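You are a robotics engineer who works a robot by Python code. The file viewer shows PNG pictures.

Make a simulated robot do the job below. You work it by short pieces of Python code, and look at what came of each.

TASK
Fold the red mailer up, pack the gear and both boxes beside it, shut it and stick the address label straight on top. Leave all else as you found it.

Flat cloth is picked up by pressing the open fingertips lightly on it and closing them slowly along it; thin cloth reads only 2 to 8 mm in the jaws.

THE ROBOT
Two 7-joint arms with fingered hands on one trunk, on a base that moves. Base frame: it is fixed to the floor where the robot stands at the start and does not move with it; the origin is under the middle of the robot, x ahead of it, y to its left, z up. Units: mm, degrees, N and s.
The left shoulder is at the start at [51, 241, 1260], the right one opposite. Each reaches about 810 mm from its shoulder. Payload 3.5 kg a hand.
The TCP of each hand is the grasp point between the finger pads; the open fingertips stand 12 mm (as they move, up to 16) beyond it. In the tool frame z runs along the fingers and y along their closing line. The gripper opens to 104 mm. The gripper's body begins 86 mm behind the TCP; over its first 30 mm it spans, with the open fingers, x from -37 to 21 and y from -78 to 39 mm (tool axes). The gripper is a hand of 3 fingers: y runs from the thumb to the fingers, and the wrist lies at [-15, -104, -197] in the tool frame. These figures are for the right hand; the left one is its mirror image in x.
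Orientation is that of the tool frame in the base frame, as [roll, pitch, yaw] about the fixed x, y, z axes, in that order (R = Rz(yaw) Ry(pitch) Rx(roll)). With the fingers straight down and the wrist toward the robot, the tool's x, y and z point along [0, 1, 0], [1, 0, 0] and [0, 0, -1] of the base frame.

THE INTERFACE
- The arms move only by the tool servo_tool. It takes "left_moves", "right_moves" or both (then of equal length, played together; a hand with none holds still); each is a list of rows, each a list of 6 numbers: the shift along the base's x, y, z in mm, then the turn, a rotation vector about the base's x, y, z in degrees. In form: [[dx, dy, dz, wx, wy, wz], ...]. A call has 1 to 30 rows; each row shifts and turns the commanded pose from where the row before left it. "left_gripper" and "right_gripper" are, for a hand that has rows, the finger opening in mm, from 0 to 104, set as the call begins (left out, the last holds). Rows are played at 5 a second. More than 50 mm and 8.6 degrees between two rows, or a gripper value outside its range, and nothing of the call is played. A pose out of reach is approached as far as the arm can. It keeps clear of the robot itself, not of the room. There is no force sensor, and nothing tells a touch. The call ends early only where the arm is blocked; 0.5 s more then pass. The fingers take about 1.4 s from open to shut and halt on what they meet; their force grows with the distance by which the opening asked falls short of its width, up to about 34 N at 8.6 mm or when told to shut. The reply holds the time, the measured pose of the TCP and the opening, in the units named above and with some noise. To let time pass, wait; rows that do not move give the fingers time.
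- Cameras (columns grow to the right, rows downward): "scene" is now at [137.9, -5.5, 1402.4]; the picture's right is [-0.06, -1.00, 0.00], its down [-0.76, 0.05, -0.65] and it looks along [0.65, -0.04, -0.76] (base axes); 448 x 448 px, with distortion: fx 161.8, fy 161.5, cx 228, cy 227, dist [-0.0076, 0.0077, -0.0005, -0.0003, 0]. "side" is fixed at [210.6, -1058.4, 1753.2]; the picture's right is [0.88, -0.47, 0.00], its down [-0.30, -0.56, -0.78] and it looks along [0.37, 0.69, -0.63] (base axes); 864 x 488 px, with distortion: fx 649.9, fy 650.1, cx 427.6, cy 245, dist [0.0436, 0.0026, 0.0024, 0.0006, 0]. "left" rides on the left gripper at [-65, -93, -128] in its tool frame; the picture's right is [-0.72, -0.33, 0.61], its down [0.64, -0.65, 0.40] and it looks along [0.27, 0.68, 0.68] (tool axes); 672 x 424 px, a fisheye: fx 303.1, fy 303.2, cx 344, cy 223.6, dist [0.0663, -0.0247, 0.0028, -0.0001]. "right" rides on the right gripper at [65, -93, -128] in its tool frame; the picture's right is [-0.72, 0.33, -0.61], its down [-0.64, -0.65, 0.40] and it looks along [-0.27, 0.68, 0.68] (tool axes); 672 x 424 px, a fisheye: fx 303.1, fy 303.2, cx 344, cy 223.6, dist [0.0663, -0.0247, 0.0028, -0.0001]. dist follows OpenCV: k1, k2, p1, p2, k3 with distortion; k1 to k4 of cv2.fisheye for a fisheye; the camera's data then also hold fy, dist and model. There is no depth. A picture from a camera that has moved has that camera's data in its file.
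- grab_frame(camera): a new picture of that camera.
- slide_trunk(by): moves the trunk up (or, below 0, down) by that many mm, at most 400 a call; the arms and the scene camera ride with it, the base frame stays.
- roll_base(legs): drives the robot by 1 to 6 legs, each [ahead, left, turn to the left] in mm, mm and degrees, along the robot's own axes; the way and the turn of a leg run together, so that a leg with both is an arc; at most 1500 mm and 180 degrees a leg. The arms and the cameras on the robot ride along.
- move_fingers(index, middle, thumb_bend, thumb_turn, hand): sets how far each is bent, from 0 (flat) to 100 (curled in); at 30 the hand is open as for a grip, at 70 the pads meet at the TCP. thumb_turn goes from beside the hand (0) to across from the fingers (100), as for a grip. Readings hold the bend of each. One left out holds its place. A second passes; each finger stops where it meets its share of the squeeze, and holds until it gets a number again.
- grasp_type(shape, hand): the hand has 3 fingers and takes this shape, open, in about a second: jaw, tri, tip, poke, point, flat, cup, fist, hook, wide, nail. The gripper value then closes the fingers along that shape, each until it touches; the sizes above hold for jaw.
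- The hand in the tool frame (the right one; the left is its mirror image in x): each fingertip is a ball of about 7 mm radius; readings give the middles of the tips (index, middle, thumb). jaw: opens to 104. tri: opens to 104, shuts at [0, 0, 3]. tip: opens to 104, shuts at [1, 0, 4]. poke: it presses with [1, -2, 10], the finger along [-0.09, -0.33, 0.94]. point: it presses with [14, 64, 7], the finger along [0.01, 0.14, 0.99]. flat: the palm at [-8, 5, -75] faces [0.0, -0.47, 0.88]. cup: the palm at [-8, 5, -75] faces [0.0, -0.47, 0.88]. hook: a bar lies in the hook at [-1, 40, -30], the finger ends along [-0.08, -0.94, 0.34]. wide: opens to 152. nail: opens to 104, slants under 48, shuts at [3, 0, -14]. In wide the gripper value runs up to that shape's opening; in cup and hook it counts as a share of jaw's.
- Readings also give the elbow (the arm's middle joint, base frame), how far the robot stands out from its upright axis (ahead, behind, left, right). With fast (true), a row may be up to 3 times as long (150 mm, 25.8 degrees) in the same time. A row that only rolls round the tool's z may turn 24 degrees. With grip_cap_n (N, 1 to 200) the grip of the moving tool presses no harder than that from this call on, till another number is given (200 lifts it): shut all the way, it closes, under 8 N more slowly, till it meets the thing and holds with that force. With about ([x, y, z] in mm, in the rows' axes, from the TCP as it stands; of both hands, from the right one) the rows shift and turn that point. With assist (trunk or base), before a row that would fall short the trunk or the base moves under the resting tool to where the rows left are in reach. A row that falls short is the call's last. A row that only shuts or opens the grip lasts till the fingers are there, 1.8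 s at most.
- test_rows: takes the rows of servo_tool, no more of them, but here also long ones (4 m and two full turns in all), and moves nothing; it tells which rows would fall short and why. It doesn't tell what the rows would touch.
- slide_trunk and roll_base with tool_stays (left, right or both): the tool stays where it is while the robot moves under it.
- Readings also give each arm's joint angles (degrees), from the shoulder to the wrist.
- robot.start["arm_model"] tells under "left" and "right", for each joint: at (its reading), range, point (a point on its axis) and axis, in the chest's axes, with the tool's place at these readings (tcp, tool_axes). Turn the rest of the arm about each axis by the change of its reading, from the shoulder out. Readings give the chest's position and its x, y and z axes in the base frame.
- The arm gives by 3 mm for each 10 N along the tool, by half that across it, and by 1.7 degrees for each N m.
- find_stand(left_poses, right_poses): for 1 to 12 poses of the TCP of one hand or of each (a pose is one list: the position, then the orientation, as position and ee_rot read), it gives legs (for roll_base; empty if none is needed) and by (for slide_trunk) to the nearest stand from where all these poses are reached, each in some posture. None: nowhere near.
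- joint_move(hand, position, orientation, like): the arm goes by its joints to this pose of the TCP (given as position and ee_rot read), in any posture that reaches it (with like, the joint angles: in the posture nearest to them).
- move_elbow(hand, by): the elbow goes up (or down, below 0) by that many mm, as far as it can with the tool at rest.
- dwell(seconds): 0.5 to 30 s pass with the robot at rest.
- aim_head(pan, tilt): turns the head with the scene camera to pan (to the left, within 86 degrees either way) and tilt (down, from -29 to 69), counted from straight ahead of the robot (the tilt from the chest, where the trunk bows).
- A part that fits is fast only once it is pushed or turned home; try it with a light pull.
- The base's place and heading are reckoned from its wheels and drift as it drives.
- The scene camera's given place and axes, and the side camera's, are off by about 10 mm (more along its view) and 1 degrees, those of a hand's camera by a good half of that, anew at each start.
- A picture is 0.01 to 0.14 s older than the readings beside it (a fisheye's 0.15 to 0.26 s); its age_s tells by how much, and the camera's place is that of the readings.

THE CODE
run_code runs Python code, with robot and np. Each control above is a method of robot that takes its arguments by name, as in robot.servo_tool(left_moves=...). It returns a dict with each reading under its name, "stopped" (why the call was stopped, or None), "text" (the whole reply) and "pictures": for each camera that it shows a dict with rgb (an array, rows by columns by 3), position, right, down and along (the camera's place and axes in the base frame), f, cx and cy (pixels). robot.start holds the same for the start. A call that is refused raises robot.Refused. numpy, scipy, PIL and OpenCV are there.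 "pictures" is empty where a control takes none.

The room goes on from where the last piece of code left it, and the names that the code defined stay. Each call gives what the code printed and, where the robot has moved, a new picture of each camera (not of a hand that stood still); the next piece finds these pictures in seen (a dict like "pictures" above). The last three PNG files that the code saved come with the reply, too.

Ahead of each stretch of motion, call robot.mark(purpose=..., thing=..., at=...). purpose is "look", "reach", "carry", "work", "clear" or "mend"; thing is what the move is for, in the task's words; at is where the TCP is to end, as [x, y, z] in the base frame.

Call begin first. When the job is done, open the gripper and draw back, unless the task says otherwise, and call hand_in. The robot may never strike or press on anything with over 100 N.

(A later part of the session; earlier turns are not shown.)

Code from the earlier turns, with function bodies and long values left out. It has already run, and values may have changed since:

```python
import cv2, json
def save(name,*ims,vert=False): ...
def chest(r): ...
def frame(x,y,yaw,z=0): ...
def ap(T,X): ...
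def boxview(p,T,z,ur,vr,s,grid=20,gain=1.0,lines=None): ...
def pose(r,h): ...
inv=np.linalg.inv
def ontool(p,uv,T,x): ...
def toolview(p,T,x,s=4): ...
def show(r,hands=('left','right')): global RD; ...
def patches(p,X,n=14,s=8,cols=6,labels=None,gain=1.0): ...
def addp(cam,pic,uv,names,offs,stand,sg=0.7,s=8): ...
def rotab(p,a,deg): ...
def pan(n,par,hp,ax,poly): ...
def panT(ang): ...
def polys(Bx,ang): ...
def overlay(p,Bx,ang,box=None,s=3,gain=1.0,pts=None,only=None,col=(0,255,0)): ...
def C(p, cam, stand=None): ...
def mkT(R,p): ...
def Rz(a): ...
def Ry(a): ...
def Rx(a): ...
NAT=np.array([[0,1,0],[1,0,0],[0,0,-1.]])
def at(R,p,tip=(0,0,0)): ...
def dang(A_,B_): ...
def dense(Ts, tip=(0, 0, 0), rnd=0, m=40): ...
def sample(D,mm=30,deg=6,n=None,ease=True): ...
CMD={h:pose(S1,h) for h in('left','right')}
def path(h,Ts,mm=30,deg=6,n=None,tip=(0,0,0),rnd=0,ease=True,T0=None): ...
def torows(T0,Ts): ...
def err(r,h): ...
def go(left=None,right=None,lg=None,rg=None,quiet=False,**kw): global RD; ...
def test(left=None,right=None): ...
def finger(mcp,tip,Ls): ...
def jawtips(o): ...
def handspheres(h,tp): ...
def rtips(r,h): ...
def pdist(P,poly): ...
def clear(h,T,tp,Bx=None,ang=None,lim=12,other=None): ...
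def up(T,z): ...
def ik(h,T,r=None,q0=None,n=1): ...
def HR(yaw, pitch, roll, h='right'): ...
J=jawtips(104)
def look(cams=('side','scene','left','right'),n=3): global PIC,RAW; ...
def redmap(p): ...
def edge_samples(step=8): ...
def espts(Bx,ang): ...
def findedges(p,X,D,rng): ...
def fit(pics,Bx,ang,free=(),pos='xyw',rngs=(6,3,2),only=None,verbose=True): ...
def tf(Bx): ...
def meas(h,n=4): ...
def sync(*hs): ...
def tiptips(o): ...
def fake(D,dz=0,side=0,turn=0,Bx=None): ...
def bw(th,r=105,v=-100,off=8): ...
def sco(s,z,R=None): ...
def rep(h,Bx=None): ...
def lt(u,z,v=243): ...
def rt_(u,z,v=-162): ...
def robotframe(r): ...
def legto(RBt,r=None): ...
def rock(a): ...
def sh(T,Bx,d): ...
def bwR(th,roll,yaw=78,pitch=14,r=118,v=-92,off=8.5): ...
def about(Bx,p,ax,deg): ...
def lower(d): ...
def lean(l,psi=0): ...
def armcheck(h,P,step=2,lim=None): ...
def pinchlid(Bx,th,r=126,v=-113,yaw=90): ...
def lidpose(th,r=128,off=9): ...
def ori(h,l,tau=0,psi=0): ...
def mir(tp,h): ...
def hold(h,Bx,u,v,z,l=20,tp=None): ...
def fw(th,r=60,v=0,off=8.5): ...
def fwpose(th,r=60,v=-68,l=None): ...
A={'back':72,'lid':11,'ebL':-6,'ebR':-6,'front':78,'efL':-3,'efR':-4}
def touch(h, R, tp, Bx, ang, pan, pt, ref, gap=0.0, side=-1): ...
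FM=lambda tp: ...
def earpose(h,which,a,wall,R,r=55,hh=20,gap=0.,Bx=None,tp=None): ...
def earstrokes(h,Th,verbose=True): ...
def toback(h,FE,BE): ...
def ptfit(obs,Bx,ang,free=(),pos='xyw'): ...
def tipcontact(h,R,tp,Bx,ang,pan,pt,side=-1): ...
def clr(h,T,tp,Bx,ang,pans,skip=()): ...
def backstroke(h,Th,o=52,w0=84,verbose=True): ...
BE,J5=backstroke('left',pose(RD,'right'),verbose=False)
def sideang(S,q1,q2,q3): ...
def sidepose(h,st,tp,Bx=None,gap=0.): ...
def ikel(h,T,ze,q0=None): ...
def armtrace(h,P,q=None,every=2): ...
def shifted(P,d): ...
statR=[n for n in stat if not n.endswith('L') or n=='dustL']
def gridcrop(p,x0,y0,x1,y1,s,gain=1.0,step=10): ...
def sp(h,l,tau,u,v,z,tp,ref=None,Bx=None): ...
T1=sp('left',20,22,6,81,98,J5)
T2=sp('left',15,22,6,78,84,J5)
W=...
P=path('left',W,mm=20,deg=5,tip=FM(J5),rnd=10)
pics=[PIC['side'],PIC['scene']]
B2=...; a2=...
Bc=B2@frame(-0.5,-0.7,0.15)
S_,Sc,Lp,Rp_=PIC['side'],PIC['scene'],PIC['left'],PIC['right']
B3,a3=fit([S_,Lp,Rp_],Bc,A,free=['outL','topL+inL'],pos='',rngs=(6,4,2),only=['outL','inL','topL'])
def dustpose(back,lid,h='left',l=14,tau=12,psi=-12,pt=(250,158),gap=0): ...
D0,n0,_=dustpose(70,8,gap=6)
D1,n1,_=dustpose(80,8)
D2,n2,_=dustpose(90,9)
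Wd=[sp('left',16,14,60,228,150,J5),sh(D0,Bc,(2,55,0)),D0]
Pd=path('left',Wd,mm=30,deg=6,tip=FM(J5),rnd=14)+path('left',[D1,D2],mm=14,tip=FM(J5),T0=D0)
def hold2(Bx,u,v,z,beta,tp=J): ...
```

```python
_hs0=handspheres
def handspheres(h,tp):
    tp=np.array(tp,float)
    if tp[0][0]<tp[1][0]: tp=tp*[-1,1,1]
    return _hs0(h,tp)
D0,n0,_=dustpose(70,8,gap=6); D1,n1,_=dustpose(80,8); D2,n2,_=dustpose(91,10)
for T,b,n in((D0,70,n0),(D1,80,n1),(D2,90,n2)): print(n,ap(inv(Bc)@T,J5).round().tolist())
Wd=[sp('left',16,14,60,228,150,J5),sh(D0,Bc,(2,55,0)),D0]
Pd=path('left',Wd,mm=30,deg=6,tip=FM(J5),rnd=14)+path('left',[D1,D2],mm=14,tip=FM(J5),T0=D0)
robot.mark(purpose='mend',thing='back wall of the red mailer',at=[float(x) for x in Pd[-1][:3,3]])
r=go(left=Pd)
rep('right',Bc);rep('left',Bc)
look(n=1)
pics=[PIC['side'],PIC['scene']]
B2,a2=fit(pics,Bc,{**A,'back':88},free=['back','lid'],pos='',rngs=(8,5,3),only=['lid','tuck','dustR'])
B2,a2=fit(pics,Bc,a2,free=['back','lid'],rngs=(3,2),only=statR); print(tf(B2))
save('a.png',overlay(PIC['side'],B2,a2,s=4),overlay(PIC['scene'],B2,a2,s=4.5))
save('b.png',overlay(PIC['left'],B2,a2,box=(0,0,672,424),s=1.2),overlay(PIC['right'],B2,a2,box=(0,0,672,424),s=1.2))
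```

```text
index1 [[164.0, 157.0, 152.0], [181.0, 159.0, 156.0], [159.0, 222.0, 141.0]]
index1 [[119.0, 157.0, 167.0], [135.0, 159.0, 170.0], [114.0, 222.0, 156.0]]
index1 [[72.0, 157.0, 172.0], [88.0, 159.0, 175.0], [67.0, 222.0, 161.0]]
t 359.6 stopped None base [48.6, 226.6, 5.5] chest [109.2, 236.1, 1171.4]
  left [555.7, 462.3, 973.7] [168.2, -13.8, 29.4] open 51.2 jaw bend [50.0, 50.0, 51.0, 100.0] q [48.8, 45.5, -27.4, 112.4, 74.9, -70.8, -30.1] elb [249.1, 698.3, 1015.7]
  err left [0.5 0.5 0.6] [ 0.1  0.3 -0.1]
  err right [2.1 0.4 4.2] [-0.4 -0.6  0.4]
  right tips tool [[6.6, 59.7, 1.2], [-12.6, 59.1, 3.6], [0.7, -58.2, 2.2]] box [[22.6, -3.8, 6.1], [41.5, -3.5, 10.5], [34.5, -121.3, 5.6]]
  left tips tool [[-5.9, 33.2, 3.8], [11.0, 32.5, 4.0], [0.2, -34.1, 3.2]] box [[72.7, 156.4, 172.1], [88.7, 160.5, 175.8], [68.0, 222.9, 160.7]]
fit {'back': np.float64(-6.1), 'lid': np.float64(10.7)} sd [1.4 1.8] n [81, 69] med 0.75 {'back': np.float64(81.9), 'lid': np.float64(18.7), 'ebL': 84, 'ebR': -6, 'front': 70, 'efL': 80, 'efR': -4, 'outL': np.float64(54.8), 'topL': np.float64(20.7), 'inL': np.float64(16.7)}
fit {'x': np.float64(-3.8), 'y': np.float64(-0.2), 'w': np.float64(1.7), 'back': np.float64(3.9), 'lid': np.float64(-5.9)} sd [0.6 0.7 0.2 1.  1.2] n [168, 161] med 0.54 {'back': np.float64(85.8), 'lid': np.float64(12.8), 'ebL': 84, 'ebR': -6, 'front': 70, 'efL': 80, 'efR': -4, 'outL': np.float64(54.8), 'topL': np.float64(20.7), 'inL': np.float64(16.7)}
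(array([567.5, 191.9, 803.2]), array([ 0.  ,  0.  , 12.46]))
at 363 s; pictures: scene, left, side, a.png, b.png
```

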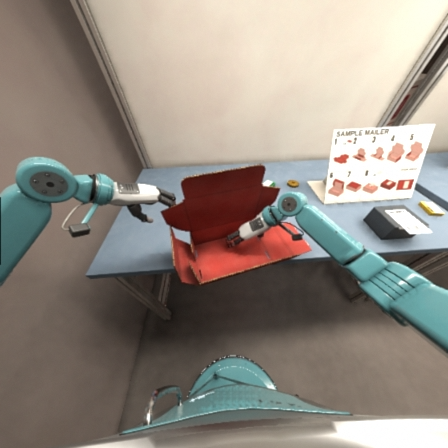

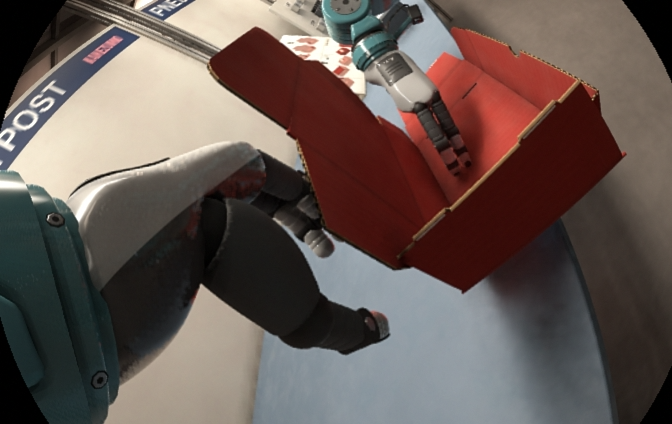

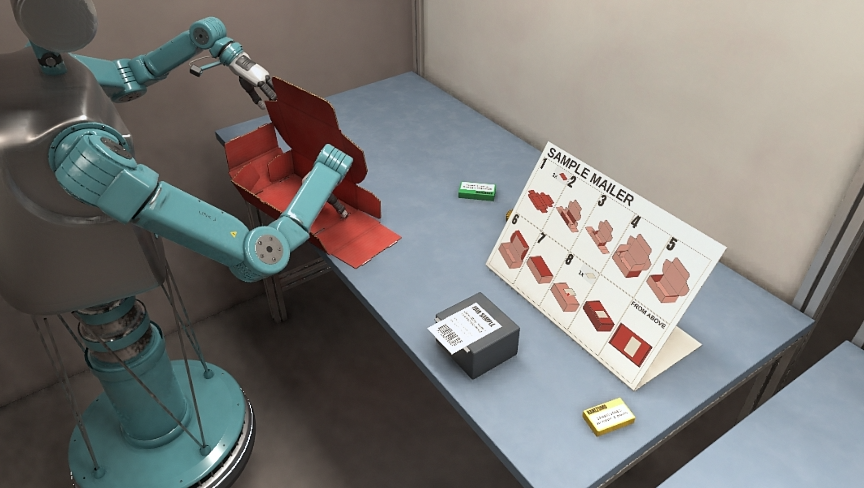

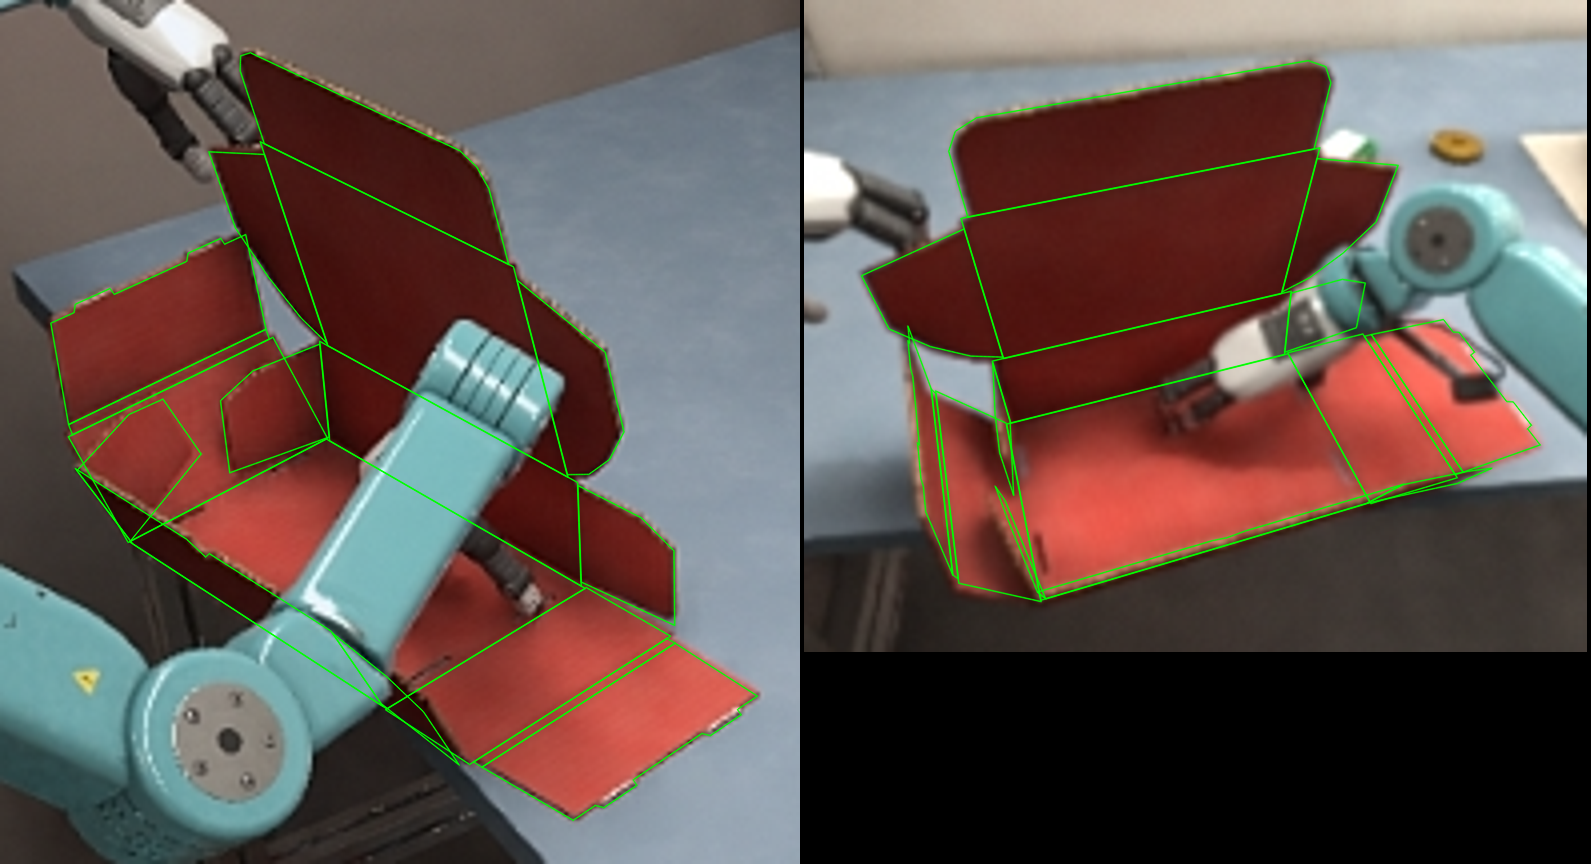

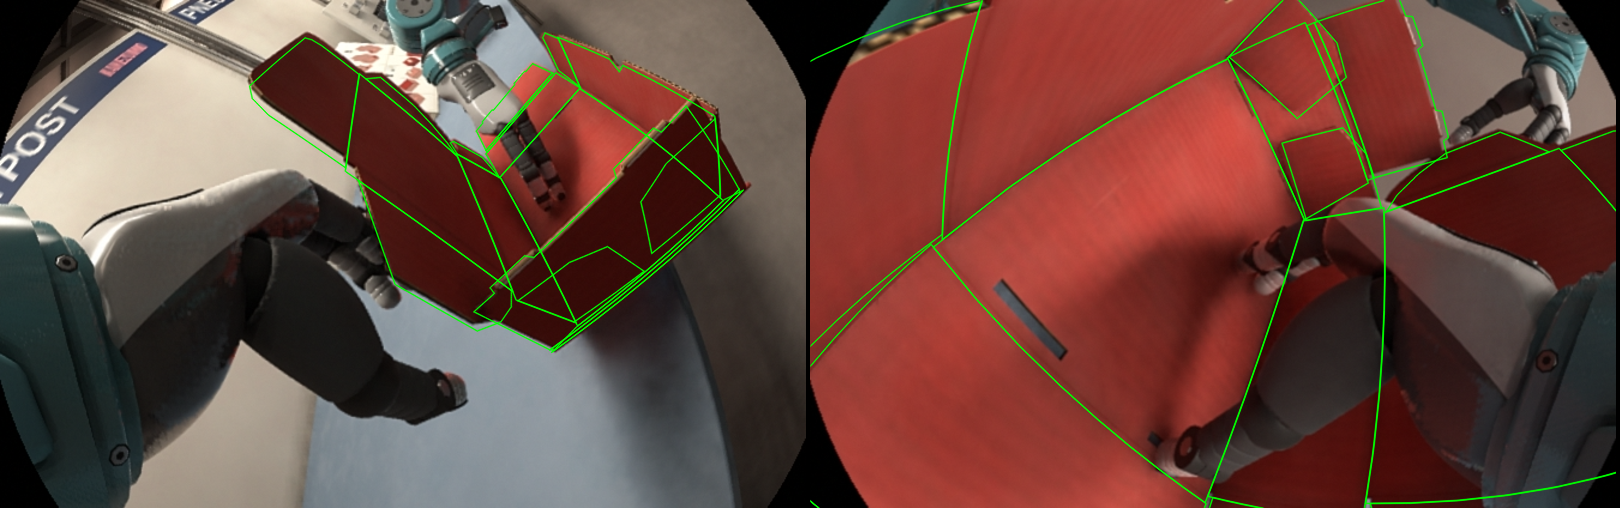

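```python
Bc=B2@frame(0,-0.3,0); A.update(back=85,lid=11)
Wd=[sh(CMD['left'],Bc,(24,0,-3)),sh(CMD['left'],Bc,(30,48,-8)),sp('left',18,18,50,218,140,J5),sp('left',20,22,10,196,112,J5)]
Pd=path('left',Wd,mm=20,deg=6,tip=FM(J5),rnd=10)
for T in Pd: print(ap(inv(Bc)@T,FM(J5)).round(),clear('left',T,J5,Bc,A,lim=10))
armcheck('left',Pd,step=1)
robot.mark(purpose='reach',thing='left side wall of the red mailer',at=[float(x) for x in Pd[-1][:3,3]])
r=go(left=Pd)
look(['side','scene','right'],n=1)
pics=[PIC['side'],PIC['scene']]
B2,a2=fit(pics,Bc,{**A,'back':84},free=['back','lid'],pos='',rngs=(8,5,3),only=['lid','tuck','dustR'])
B2,a2=fit(pics,Bc,a2,free=['back','lid'],rngs=(3,2),only=statR); print(tf(B2))
save('a.png',overlay(PIC['side'],B2,a2,s=4),overlay(PIC['scene'],B2,a2,s=4.5))
```

```text
[100. 156. 172.] {'dustL': (-1, 'index1')}
[114. 165. 170.] {}
[116. 183. 168.] {}
[116. 202. 165.] {}
[ 99. 208. 158.] {}
[ 81. 212. 151.] {}
[ 62. 216. 144.] {}
[ 45. 215. 136.] {}
[ 31. 207. 127.] {}
[ 17. 200. 117.] {}
[ 10. 196. 112.] {}
left elbow l 660.0 703.0 elbow z min 989.0 f there 214.0 wrist l 517.0 593.0 z min 1046.0 ik err 0.0 q [ 14.  54. -10. 120.  93. -55. -64.]
t 366.4 stopped None base [48.6, 226.6, 5.5] chest [109.2, 236.0, 1171.4]
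  left [476.6, 475.5, 905.9] [158.5, -19.8, 18.9] open 51.6 jaw bend [50.0, 50.0, 51.0, 100.0] q [15.5, 54.6, -11.4, 119.9, 93.5, -54.2, -63.8] elb [131.4, 722.2, 994.4]
  err left [ 0.9 -0.7 -0.2] [ 0.4  0.3 -0.2]
  err right [2.2 0.4 4.3] [-0.4 -0.6  0.4]
fit {'back': np.float64(0.8), 'lid': np.float64(1.3)} sd [1.1 1.4] n [84, 73] med 0.54 {'back': np.float64(84.8), 'lid': np.float64(12.3), 'ebL': 84, 'ebR': -6, 'front': 70, 'efL': 80, 'efR': -4, 'outL': np.float64(54.8), 'topL': np.float64(20.7), 'inL': np.float64(16.7)}
fit {'x': np.float64(-0.1), 'y': np.float64(0.1), 'w': np.float64(-0.0), 'back': np.float64(-0.2), 'lid': np.float64(0.1)} sd [0.7 0.7 0.2 1.  1.3] n [173, 166] med 0.5 {'back': np.float64(84.6), 'lid': np.float64(12.4), 'ebL': 84, 'ebR': -6, 'front': 70, 'efL': 80, 'efR': -4, 'outL': np.float64(54.8), 'topL': np.float64(20.7), 'inL': np.float64(16.7)}
(array([567.4, 191.6, 803.2]), array([ 0.  ,  0.  , 12.43]))
at 369 s; pictures: scene, left, side, a.png
```

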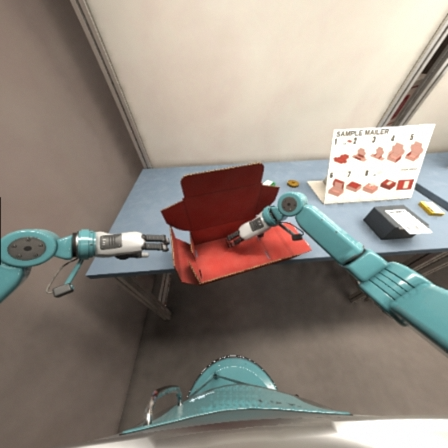

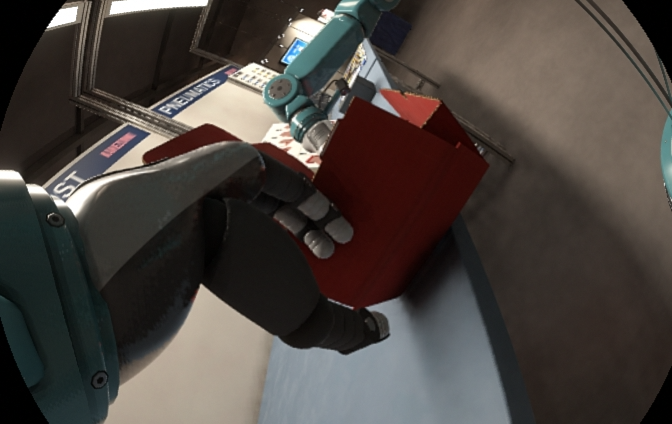

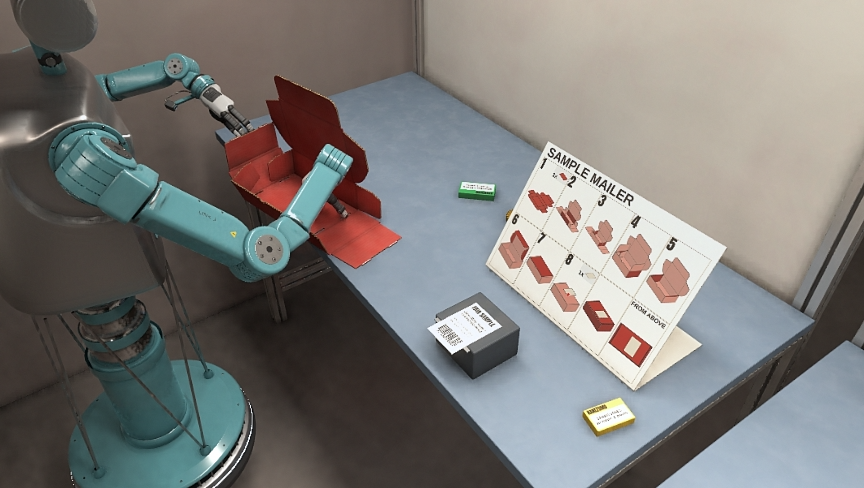

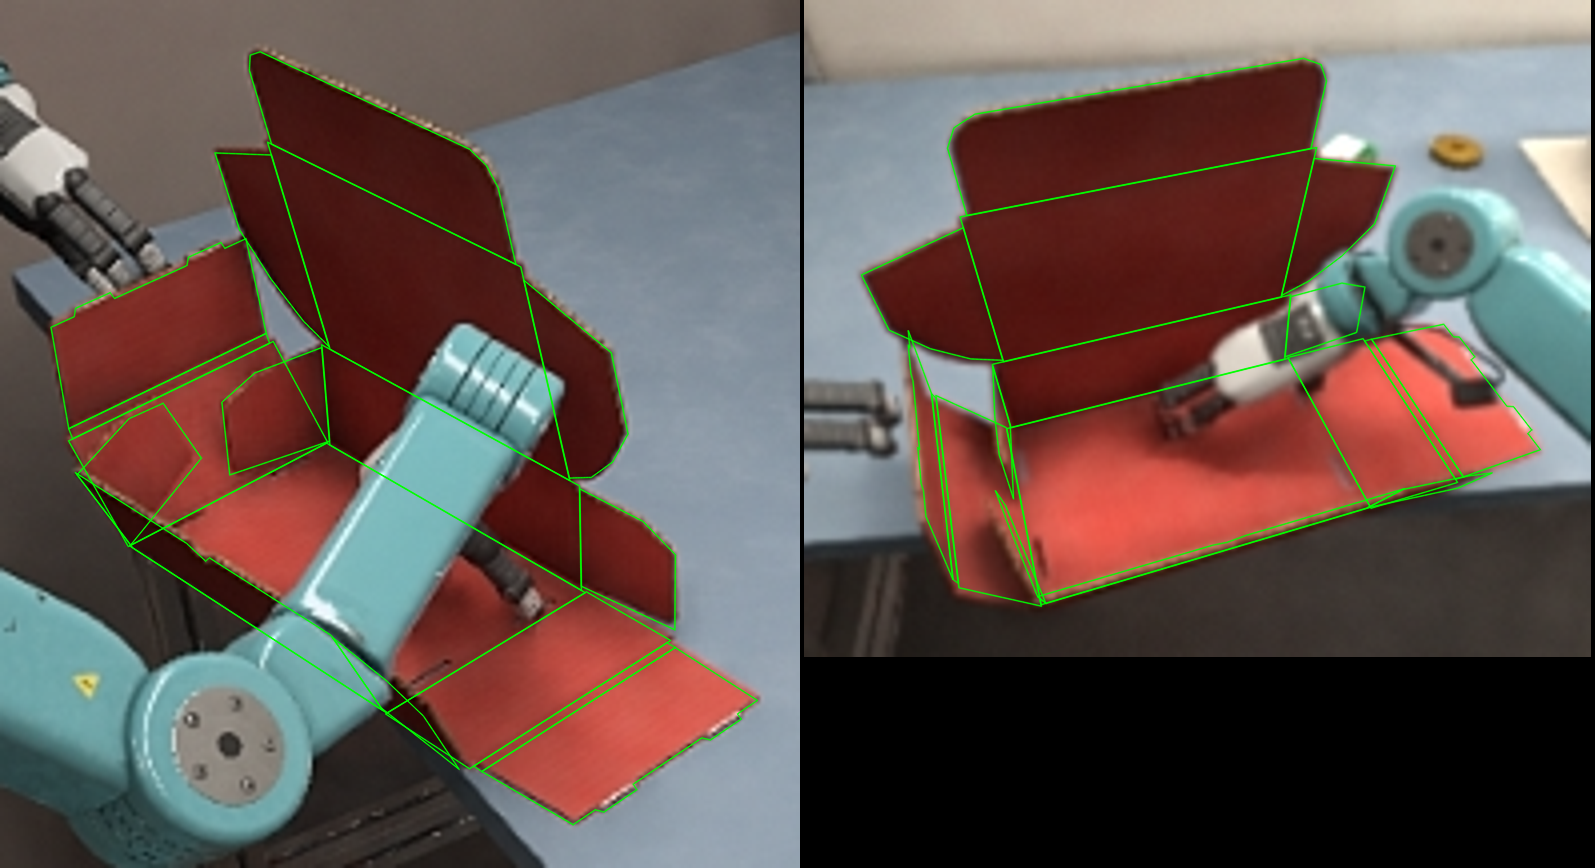

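```python
Bc=B2.copy(); A.update(back=84.6,lid=12.4,front=69)
Ta=hold2(Bc,-4,-2,62,18)
Tm=Bc@at(Rz(45)@Ry(10)@Rz(-45)@Ry(-8)@Rz(45)@NAT,(5,-5,72),FM(J))
PR=path('right',[up(CMD['right'],30),Tm,Ta],mm=25,deg=7.5,tip=FM(J),rnd=12)
print(len(PR))
for T in PR: print(ap(inv(Bc)@T,J[[0,2]]).round().tolist(),clear('right',T,J,Bc,A,lim=14,other=(CMD['left'],J5)))
armtrace('right',PR,every=4); test(right=PR)
```

```text
15
[[26.0, -5.0, 15.0], [33.0, -122.0, 16.0]] {'table': (10, 'thumb3'), 'floor': (8, 'thumb3'), 'outR': (8, 'thumb3')}
[[23.0, -4.0, 34.0], [22.0, -122.0, 34.0]] {}
[[19.0, -3.0, 41.0], [3.0, -120.0, 41.0]] {}
[[14.0, -3.0, 47.0], [-15.0, -116.0, 48.0]] {}
[[10.0, -2.0, 53.0], [-33.0, -111.0, 56.0]] {}
[[6.0, -1.0, 59.0], [-50.0, -104.0, 64.0]] {}
[[2.0, -0.0, 66.0], [-66.0, -96.0, 73.0]] {}
[[-1.0, 1.0, 71.0], [-80.0, -86.0, 81.0]] {}
[[-2.0, 2.0, 70.0], [-90.0, -75.0, 84.0]] {'front': (12, 'thumb3')}
[[-3.0, 3.0, 69.0], [-99.0, -62.0, 87.0]] {'front': (10, 'thumb3')}
[[-3.0, 4.0, 68.0], [-106.0, -49.0, 89.0]] {'front': (12, 'thumb3')}
[[-4.0, 5.0, 66.0], [-111.0, -35.0, 92.0]] {}
[[-4.0, 6.0, 65.0], [-114.0, -21.0, 95.0]] {}
[[-4.0, 6.0, 63.0], [-116.0, -7.0, 98.0]] {}
[[-4.0, 7.0, 62.0], [-116.0, 0.0, 100.0]] {}
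0 elb [ 347. -121.  962.] wr [ 585.   18. 1011.] q [ 49.  22. -40.  86.  71. -74. -76.] 0.0
4 elb [ 330. -131.  951.] wr [ 525.   38. 1058.] q [ 44.  24. -38. 106.  55. -80. -35.] 0.0
8 elb [ 331. -101.  940.] wr [ 481.   80. 1092.] q [ 43.  18. -38. 117.  38. -97.   1.] 0.0
12 elb [341. -45. 934.] wr [ 471.  136. 1103.] q [  44.    7.  -41.  114.   24. -113.   28.] 0.0
14 elb [362. -48. 953.] wr [ 476.  156. 1107.] q [  50.    8.  -47.  111.   28. -115.   45.] 0.0
right every row is in reach
right fingertips at the last pose, as now bent (base frame): [[537.0, 262.0, 866.0], [542.0, 245.0, 865.0], [434.0, 219.0, 904.0]]
at 371 s; pictures: scene, side
```

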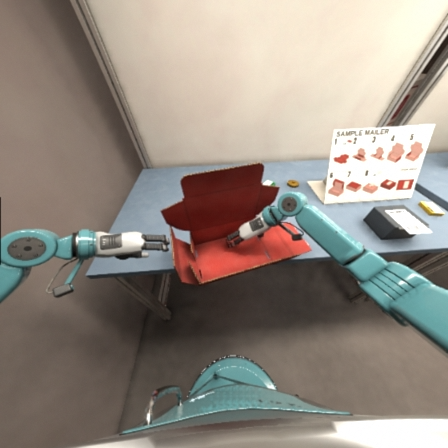

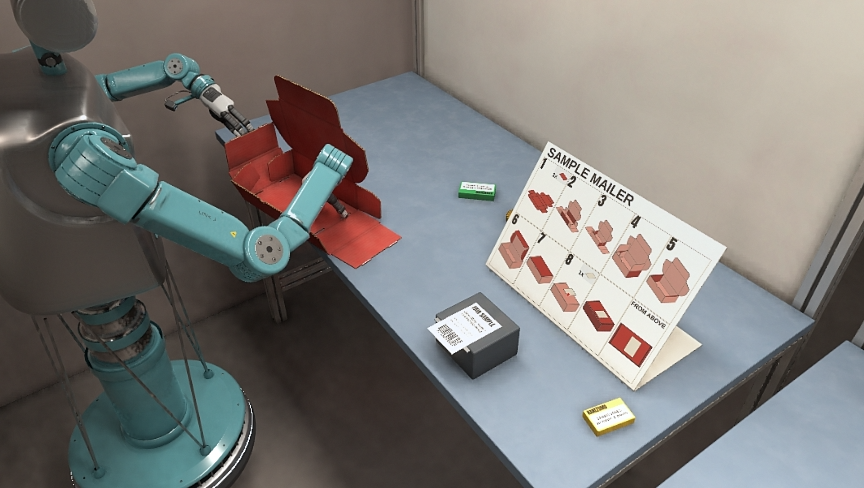

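```python
def frontpose(w,gap=0,v=85): return touch('left',ori('left',22,8,8),J5,Bc,{**A,'front':w},'front',(-78-52,v),FM(J5),gap)
F0,n0,_=frontpose(68,6); F1,n1,_=frontpose(80); F2,n2,_=frontpose(90.5)
for T,b,n in((F0,68,n0),(F1,80,n1),(F2,90,n2)): print(n,ap(inv(Bc)@T,J5).round().tolist(),clear('left',T,J5,Bc,{**A,'front':b},lim=15))
Wf=[sp('left',20,18,-70,196,92,J5),sp('left',21,12,-122,165,62,J5),sh(F0,Bc,(-2,25,0)),F0]
Pf=path('left',Wf,mm=28,deg=6,tip=FM(J5),rnd=12)+path('left',[F1,F2],mm=9,tip=FM(J5),T0=F0)
for T in Pf: print(ap(inv(Bc)@T,FM(J5)).round(),clear('left',T,J5,Bc,A,lim=10))
armtrace('left',Pf,every=2); test(left=Pf)
```

```text
middle2 [[-127.0, 86.0, 36.0], [-111.0, 84.0, 41.0], [-109.0, 150.0, 30.0]] {'front': (6, 'middle2')}
middle3 [[-111.0, 86.0, 44.0], [-95.0, 84.0, 50.0], [-93.0, 150.0, 39.0]] {'front': (0, 'middle3'), 'outL': (6, 'thumb3'), 'topL': (13, 'thumb2')}
middle3 [[-101.0, 86.0, 48.0], [-85.0, 84.0, 54.0], [-83.0, 150.0, 43.0]] {'front': (-1, 'middle3'), 'outL': (-2, 'thumb3'), 'topL': (4, 'thumb2'), 'inL': (6, 'thumb2')}
[ -5. 196. 108.] {}
[-29. 196. 102.] {}
[-54. 196.  96.] {}
[-77. 192.  88.] {'inL': (6, 'middle2')}
[-97. 180.  76.] {'inL': (9, 'middle3')}
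[-116.  168.   65.] {}
[-122.  146.   54.] {}
[-121.  122.   44.] {'front': (7, 'middle2'), 'efL': (8, 'middle3')}
[-120.   98.   39.] {'front': (8, 'middle2')}
[-119.   85.   39.] {'front': (7, 'middle2')}
[-115.   85.   41.] {'front': (3, 'middle2')}
[-109.   85.   44.] {'front': (-4, 'middle2')}
[-103.   85.   47.] {'front': (-7, 'middle2'), 'outL': (6, 'thumb3')}
[-97.  85.  50.] {'front': (-1, 'index3'), 'outL': (0, 'thumb3'), 'topL': (7, 'thumb2'), 'inL': (9, 'thumb2')}
[-93.  85.  51.] {'front': (-4, 'index3'), 'outL': (-2, 'thumb3'), 'topL': (4, 'thumb2'), 'inL': (6, 'thumb2')}
0 elb [204. 708. 997.] wr [ 443.  571. 1045.] q [ 11.  56. -10. 124.  92. -52. -62.] 0.0
2 elb [ 169.  718. 1007.] wr [ 394.  554. 1041.] q [ -1.  59.  -5. 134.  84. -48. -56.] 0.0
4 elb [149. 705. 989.] wr [ 351.  517. 1033.] q [ -6.  54.  -8. 143.  65. -50. -44.] 0.0
6 elb [163. 674. 953.] wr [ 343.  471. 1019.] q [  0.  47. -21. 144.  51. -58. -39.] 4.8
8 elb [197. 626. 916.] wr [ 361.  420. 1013.] q [ 10.  36. -32. 140.  43. -67. -40.] 0.0
10 elb [208. 613. 910.] wr [ 368.  409. 1015.] q [ 13.  33. -34. 138.  42. -69. -39.] 0.0
12 elb [219. 612. 912.] wr [ 380.  412. 1022.] q [ 15.  33. -33. 137.  44. -70. -39.] 0.0
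14 elb [227. 612. 914.] wr [ 390.  414. 1026.] q [ 17.  33. -32. 136.  46. -70. -40.] 0.0
left left hand would fall short: row 6 (row 6: joint 4 at its end (1 is at the shoulder); short by 13.0 mm and 1.0 degrees; another posture of the arm reaches the last pose; with assist the robot looks for a place from which the rows are in reach)
left fingertips at the last pose, as now bent (base frame): [[417.0, 305.0, 851.0], [433.0, 308.0, 857.0], [413.0, 372.0, 846.0]]
at 374 s; pictures: scene, side
```

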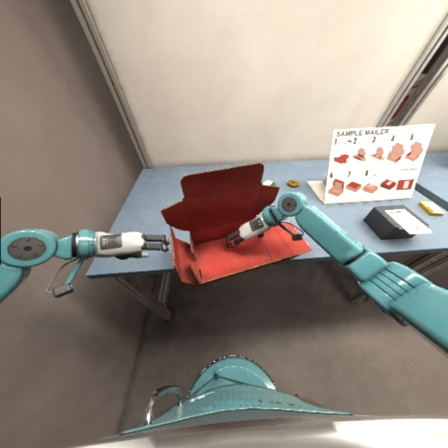

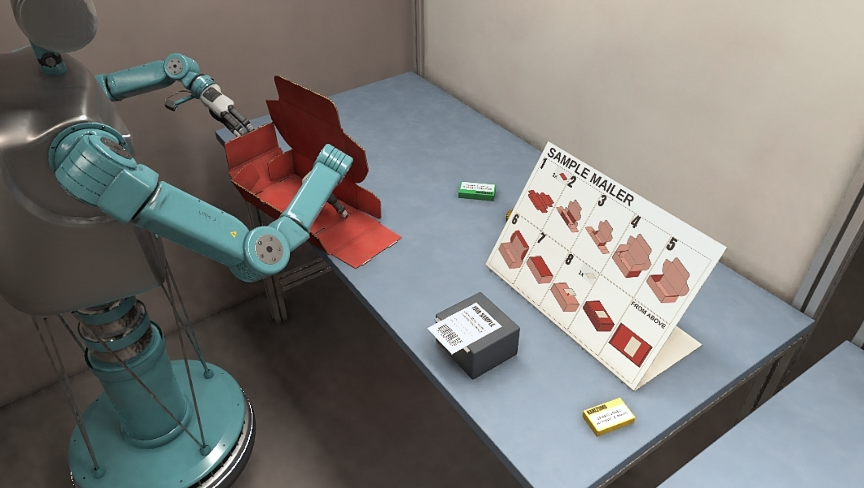

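```python
def frontpose(w,gap=0,v=98): return touch('left',ori('left',10,24,-6),J5,Bc,{**A,'front':w},'front',(-78-56,v),FM(J5),gap)
F0,n0,_=frontpose(68,6); F1,n1,_=frontpose(80); F2,n2,_=frontpose(90.5)
for T,b,n in((F0,68,n0),(F1,80,n1),(F2,90,n2)): print(n,ap(inv(Bc)@T,J5).round().tolist(),clear('left',T,J5,Bc,{**A,'front':b},lim=15))
Wf=[sp('left',10,26,-75,200,85,J5),sp('left',8,27,-124,172,55,J5),sh(F0,Bc,(-2,25,0)),F0]
Pf=path('left',Wf,mm=28,deg=6,tip=FM(J5),rnd=12)+path('left',[F1,F2],mm=9,tip=FM(J5),T0=F0)
for T in Pf: print(ap(inv(Bc)@T,FM(J5)).round(),clear('left',T,J5,Bc,A,lim=10))
armtrace('left',Pf,every=2); test(left=Pf)
```

```text
middle2 [[-134.0, 97.0, 39.0], [-118.0, 99.0, 41.0], [-130.0, 159.0, 14.0]] {'front': (6, 'middle2')}
middle2 [[-115.0, 97.0, 50.0], [-98.0, 99.0, 52.0], [-111.0, 159.0, 25.0]] {'front': (0, 'middle2')}
middle3 [[-102.0, 97.0, 54.0], [-85.0, 99.0, 56.0], [-98.0, 159.0, 29.0]] {'front': (-1, 'middle3'), 'outL': (12, 'thumb3'), 'inL': (13, 'palm')}
[ -4. 197. 108.] {}
[-28. 198. 100.] {}
[-51. 199.  93.] {}
[-74. 198.  84.] {}
[-94. 189.  73.] {}
[-113.  178.   61.] {}
[-125.  160.   51.] {}
[-127.  135.   44.] {'front': (10, 'middle2'), 'efL': (10, 'middle2')}
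[-127.  111.   40.] {'front': (8, 'middle2')}
[-126.   98.   40.] {'front': (7, 'middle2')}
[-121.   98.   42.] {'front': (2, 'middle2')}
[-114.   98.   47.] {'front': (-5, 'middle2')}
[-106.   98.   51.] {'front': (-7, 'middle3')}
[-98.  98.  54.] {'front': (-3, 'index2')}
[-94.  98.  55.] {'front': (-7, 'index3')}
0 elb [204. 706. 994.] wr [ 448.  576. 1041.] q [ 11.  55.  -9. 122.  95. -53. -64.] 0.0
2 elb [170. 711. 996.] wr [ 414.  576. 1020.] q [ -0.  56.  -5. 126.  98. -51. -65.] 0.0
4 elb [143. 707. 992.] wr [382. 562. 996.] q [ -8.  55.  -4. 130.  97. -48. -65.] 0.0
6 elb [128. 690. 972.] wr [355. 525. 975.] q [-11.  50. -11. 134.  83. -44. -59.] 0.0
8 elb [127. 635. 922.] wr [345. 466. 971.] q [ -6.  37. -19. 137.  58. -50. -44.] 0.0
10 elb [137. 623. 913.] wr [353. 455. 974.] q [ -4.  34. -20. 136.  56. -52. -42.] 0.0
12 elb [153. 623. 912.] wr [368. 458. 982.] q [ -0.  34. -20. 135.  58. -54. -42.] 0.0
14 elb [164. 623. 912.] wr [380. 461. 986.] q [  2.  34. -19. 133.  59. -55. -41.] 0.0
left every row is in reach
left fingertips at the last pose, as now bent (base frame): [[412.0, 315.0, 857.0], [428.0, 323.0, 860.0], [396.0, 376.0, 832.0]]
at 376 s; pictures: scene, side
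```

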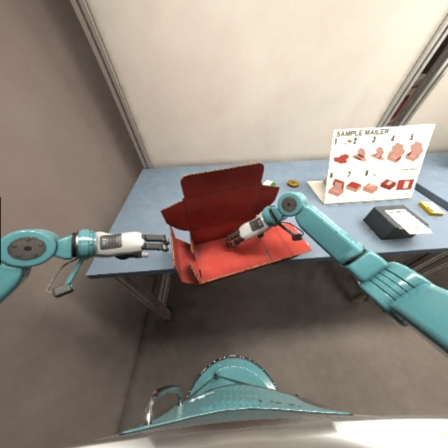

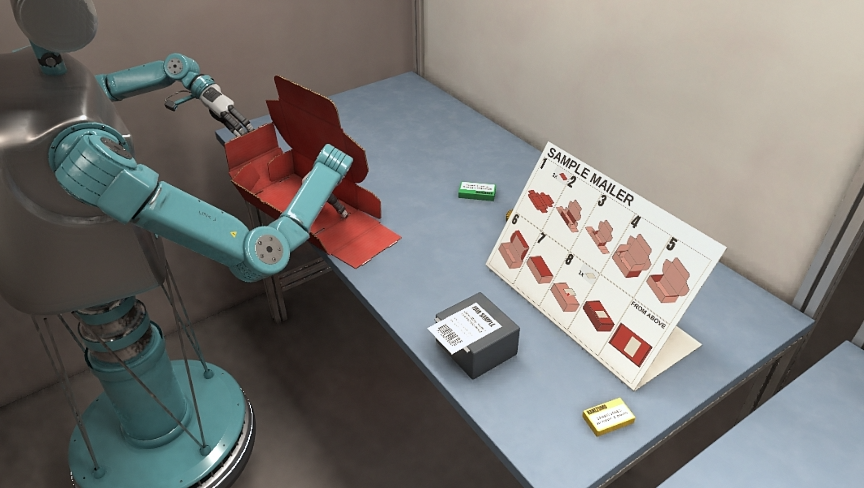

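```python
Th2=about(Bc,(34,-121,5),(1,0,0),-0.9)@up(CMD['right'],-0.7)
robot.mark(purpose='mend',thing='front wall of the red mailer',at=[float(x) for x in Pf[-1][:3,3]])
r=go(left=Pf,right=[Th2])
rep('right',Bc);rep('left',Bc)
look(['side','scene','right'],n=1)
pics=[PIC['side'],PIC['scene']]
B2,a2=fit(pics,Bc,{**A,'front':89},free=['back','lid'],rngs=(4,3,2),only=statR); print(tf(B2))
save('a.png',overlay(PIC['side'],B2,a2,s=4),overlay(PIC['scene'],B2,a2,s=4.5))
save('b.png',overlay(PIC['right'],B2,a2,box=(0,0,672,424),s=1.2))
```

```text
t 380.7 stopped None base [48.6, 226.6, 5.5] chest [109.0, 236.1, 1171.4]
  left [405.4, 346.9, 847.6] [156.3, -9.8, 24.8] open 51.1 jaw bend [50.0, 51.0, 51.0, 100.0] q [4.8, 38.4, -23.1, 132.8, 59.7, -51.2, -38.7] elb [100.8, 656.0, 923.8]
  right [594.5, 209.4, 812.5] [179.8, 20.3, -159.6] open 94.1 jaw bend [28.0, 30.0, 38.0, 97.0] q [48.5, 21.6, -40.9, 84.2, 69.6, -72.9, -77.3] elb [360.3, -76.5, 959.6]
  err left [-0.3 -0.6 -0.6] [ 0.2  0.3 -0.4]
  err right [3.3 1.5 6.4] [-0.1 -0.4  0.4]
  right tips tool [[6.4, 59.9, 2.6], [-12.6, 59.1, 3.6], [0.4, -58.1, 1.4]] box [[28.5, -3.3, 4.8], [46.7, -3.7, 10.5], [36.3, -121.2, 7.7]]
  left tips tool [[-5.9, 33.2, 3.8], [10.6, 32.4, 3.8], [0.2, -34.1, 3.2]] box [[-102.7, 96.5, 53.1], [-86.5, 98.8, 55.6], [-98.2, 159.1, 28.0]]
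fit {'x': np.float64(1.2), 'y': np.float64(0.8), 'w': np.float64(-0.5), 'back': np.float64(0.3), 'lid': np.float64(-0.5)} sd [0.7 0.7 0.2 1.  1.2] n [180, 164] med 0.54 {'back': np.float64(84.9), 'lid': np.float64(11.9), 'ebL': 84, 'ebR': -6, 'front': 89, 'efL': 80, 'efR': -4, 'outL': np.float64(54.8), 'topL': np.float64(20.7), 'inL': np.float64(16.7)}
(array([568.5, 192.6, 803.2]), array([ 0.  ,  0.  , 11.91]))
at 383 s; pictures: scene, left, side, a.png, b.png
```

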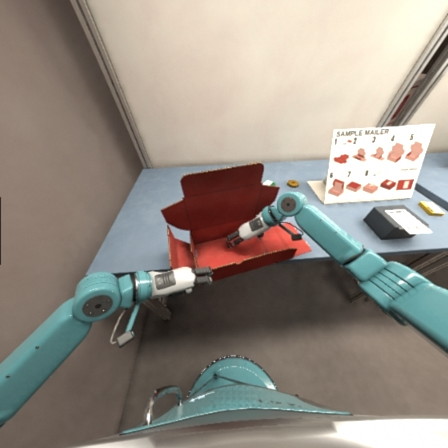

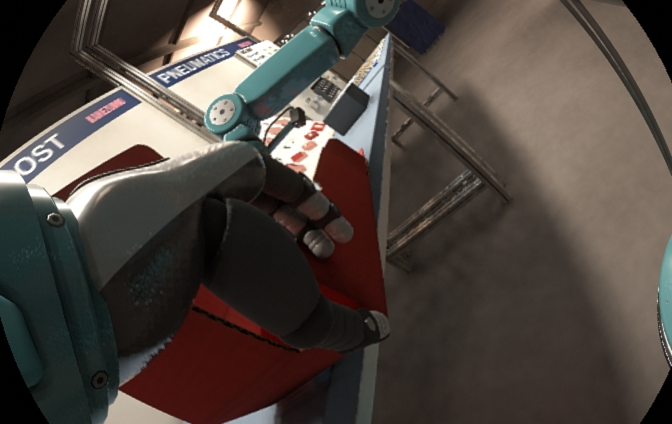

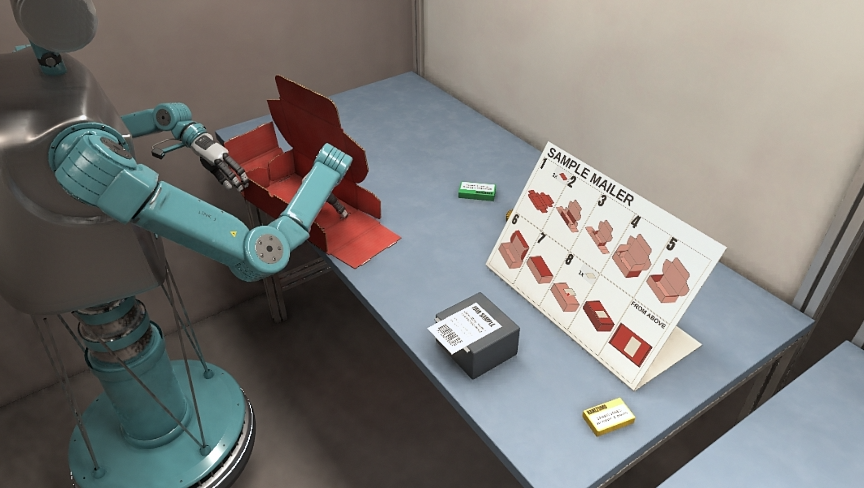

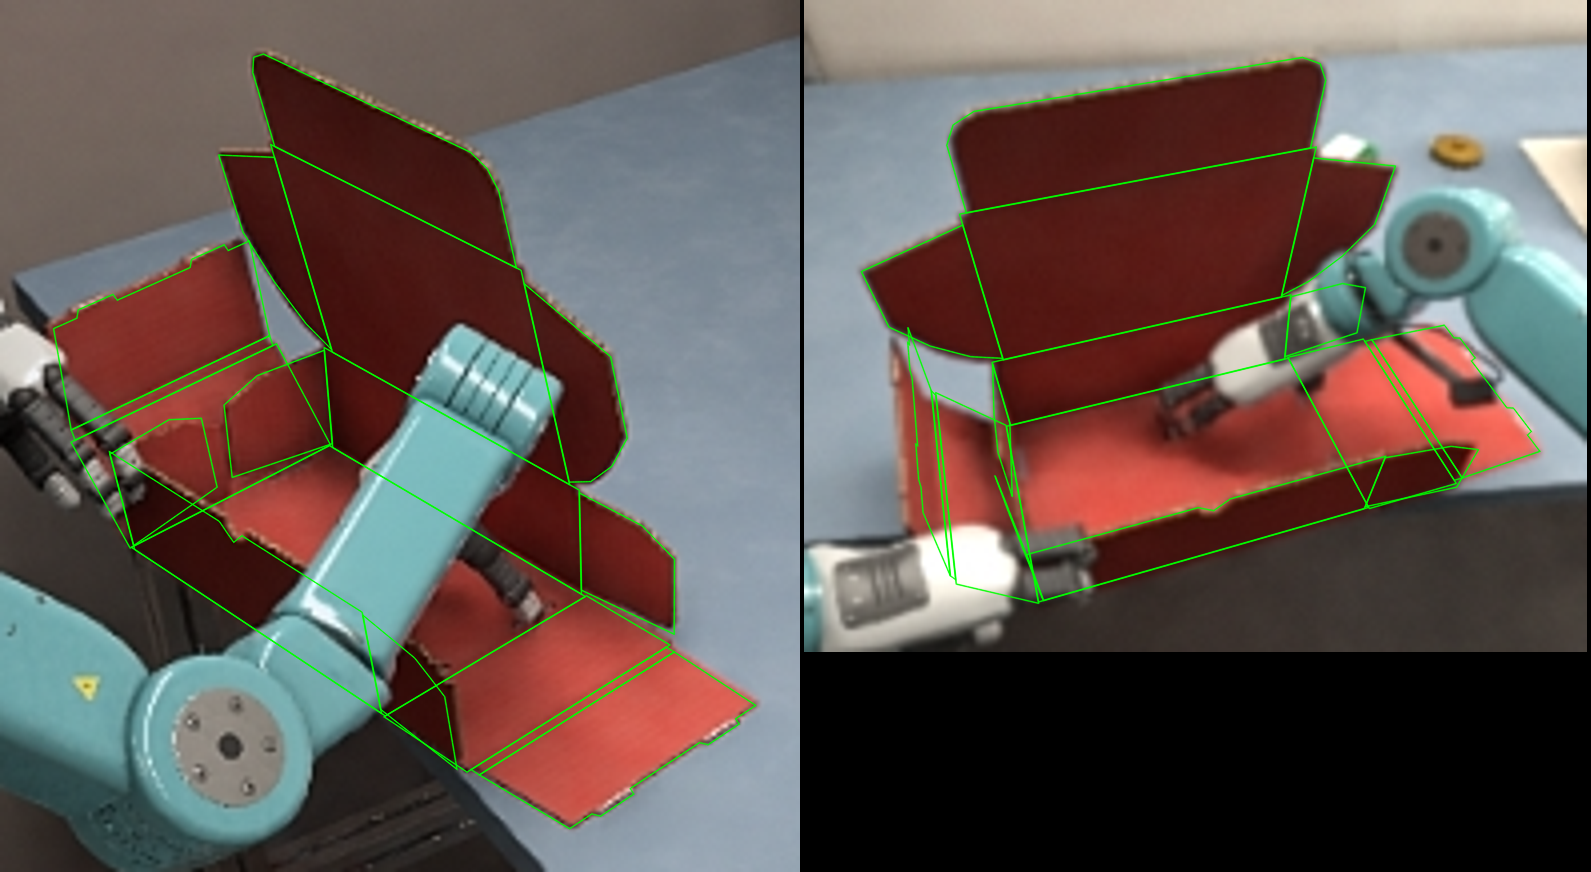

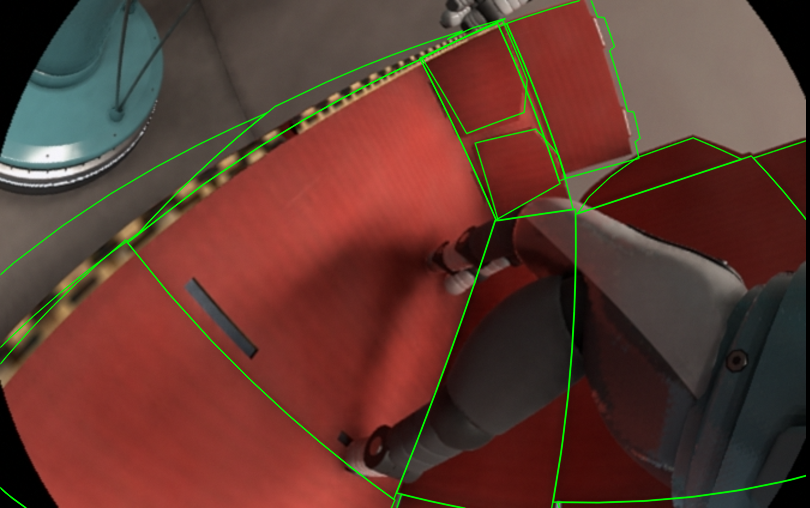

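```python
Bc=B2@frame(-0.3,-0.3,0.1); A.update(outL=50,front=80)
Wf=[sh(F1,Bc,(-8,0,0)),sh(F1,Bc,(-12,40,2)),sp('left',8,27,-114,180,62,J5),sp('left',10,26,-75,208,88,J5),sp('left',16,23,12,204,108,J5)]
Pf=path('left',Wf,mm=24,deg=6,tip=FM(J5),rnd=10)
print([clear('left',T,J5,Bc,A,lim=5) for T in Pf]); armcheck('left',Pf,step=1)
robot.mark(purpose='reach',thing='left side wall of the red mailer',at=[float(x) for x in Pf[-1][:3,3]])
r=go(left=Pf)
look(['side','scene','right'],n=1)
ims=[]
for f_ in (76,81):
    a={**A,'front':f_}
    ims.append(np.hstack([overlay(PIC['side'],Bc,a,box=(210,100,390,260),s=3),overlay(PIC['scene'],Bc,a,box=(150,170,330,330),s=3),cv2.resize(overlay(PIC['right'],Bc,a,box=(0,0,560,424),s=1),(634,480))]))
save('a.png',*ims,vert=True)
```

```text
[{'front': (2, 'middle2')}, {}, {}, {}, {}, {}, {}, {}, {}, {}, {}, {}]
left elbow l 640.0 710.0 elbow z min 923.0 f there 163.0 wrist l 458.0 590.0 z min 983.0 ik err 0.0 q [ 16.  53. -10. 116.  98. -58. -66.]
t 387.1 stopped None base [48.6, 226.5, 5.5] chest [109.0, 236.1, 1171.7]
  left [477.8, 488.2, 899.5] [157.2, -15.8, 18.5] open 51.4 jaw bend [50.0, 50.0, 51.0, 100.0] q [17.5, 56.0, -13.1, 114.6, 100.9, -55.6, -67.8] elb [138.8, 728.1, 1002.1]
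  err left [ 0.8  2.8 -2. ] [ 0.1  0.3 -0.3]
  err right [3.3 1.4 6.4] [-0.1 -0.4  0.4]
at 390 s; pictures: scene, left, side, a.png
```

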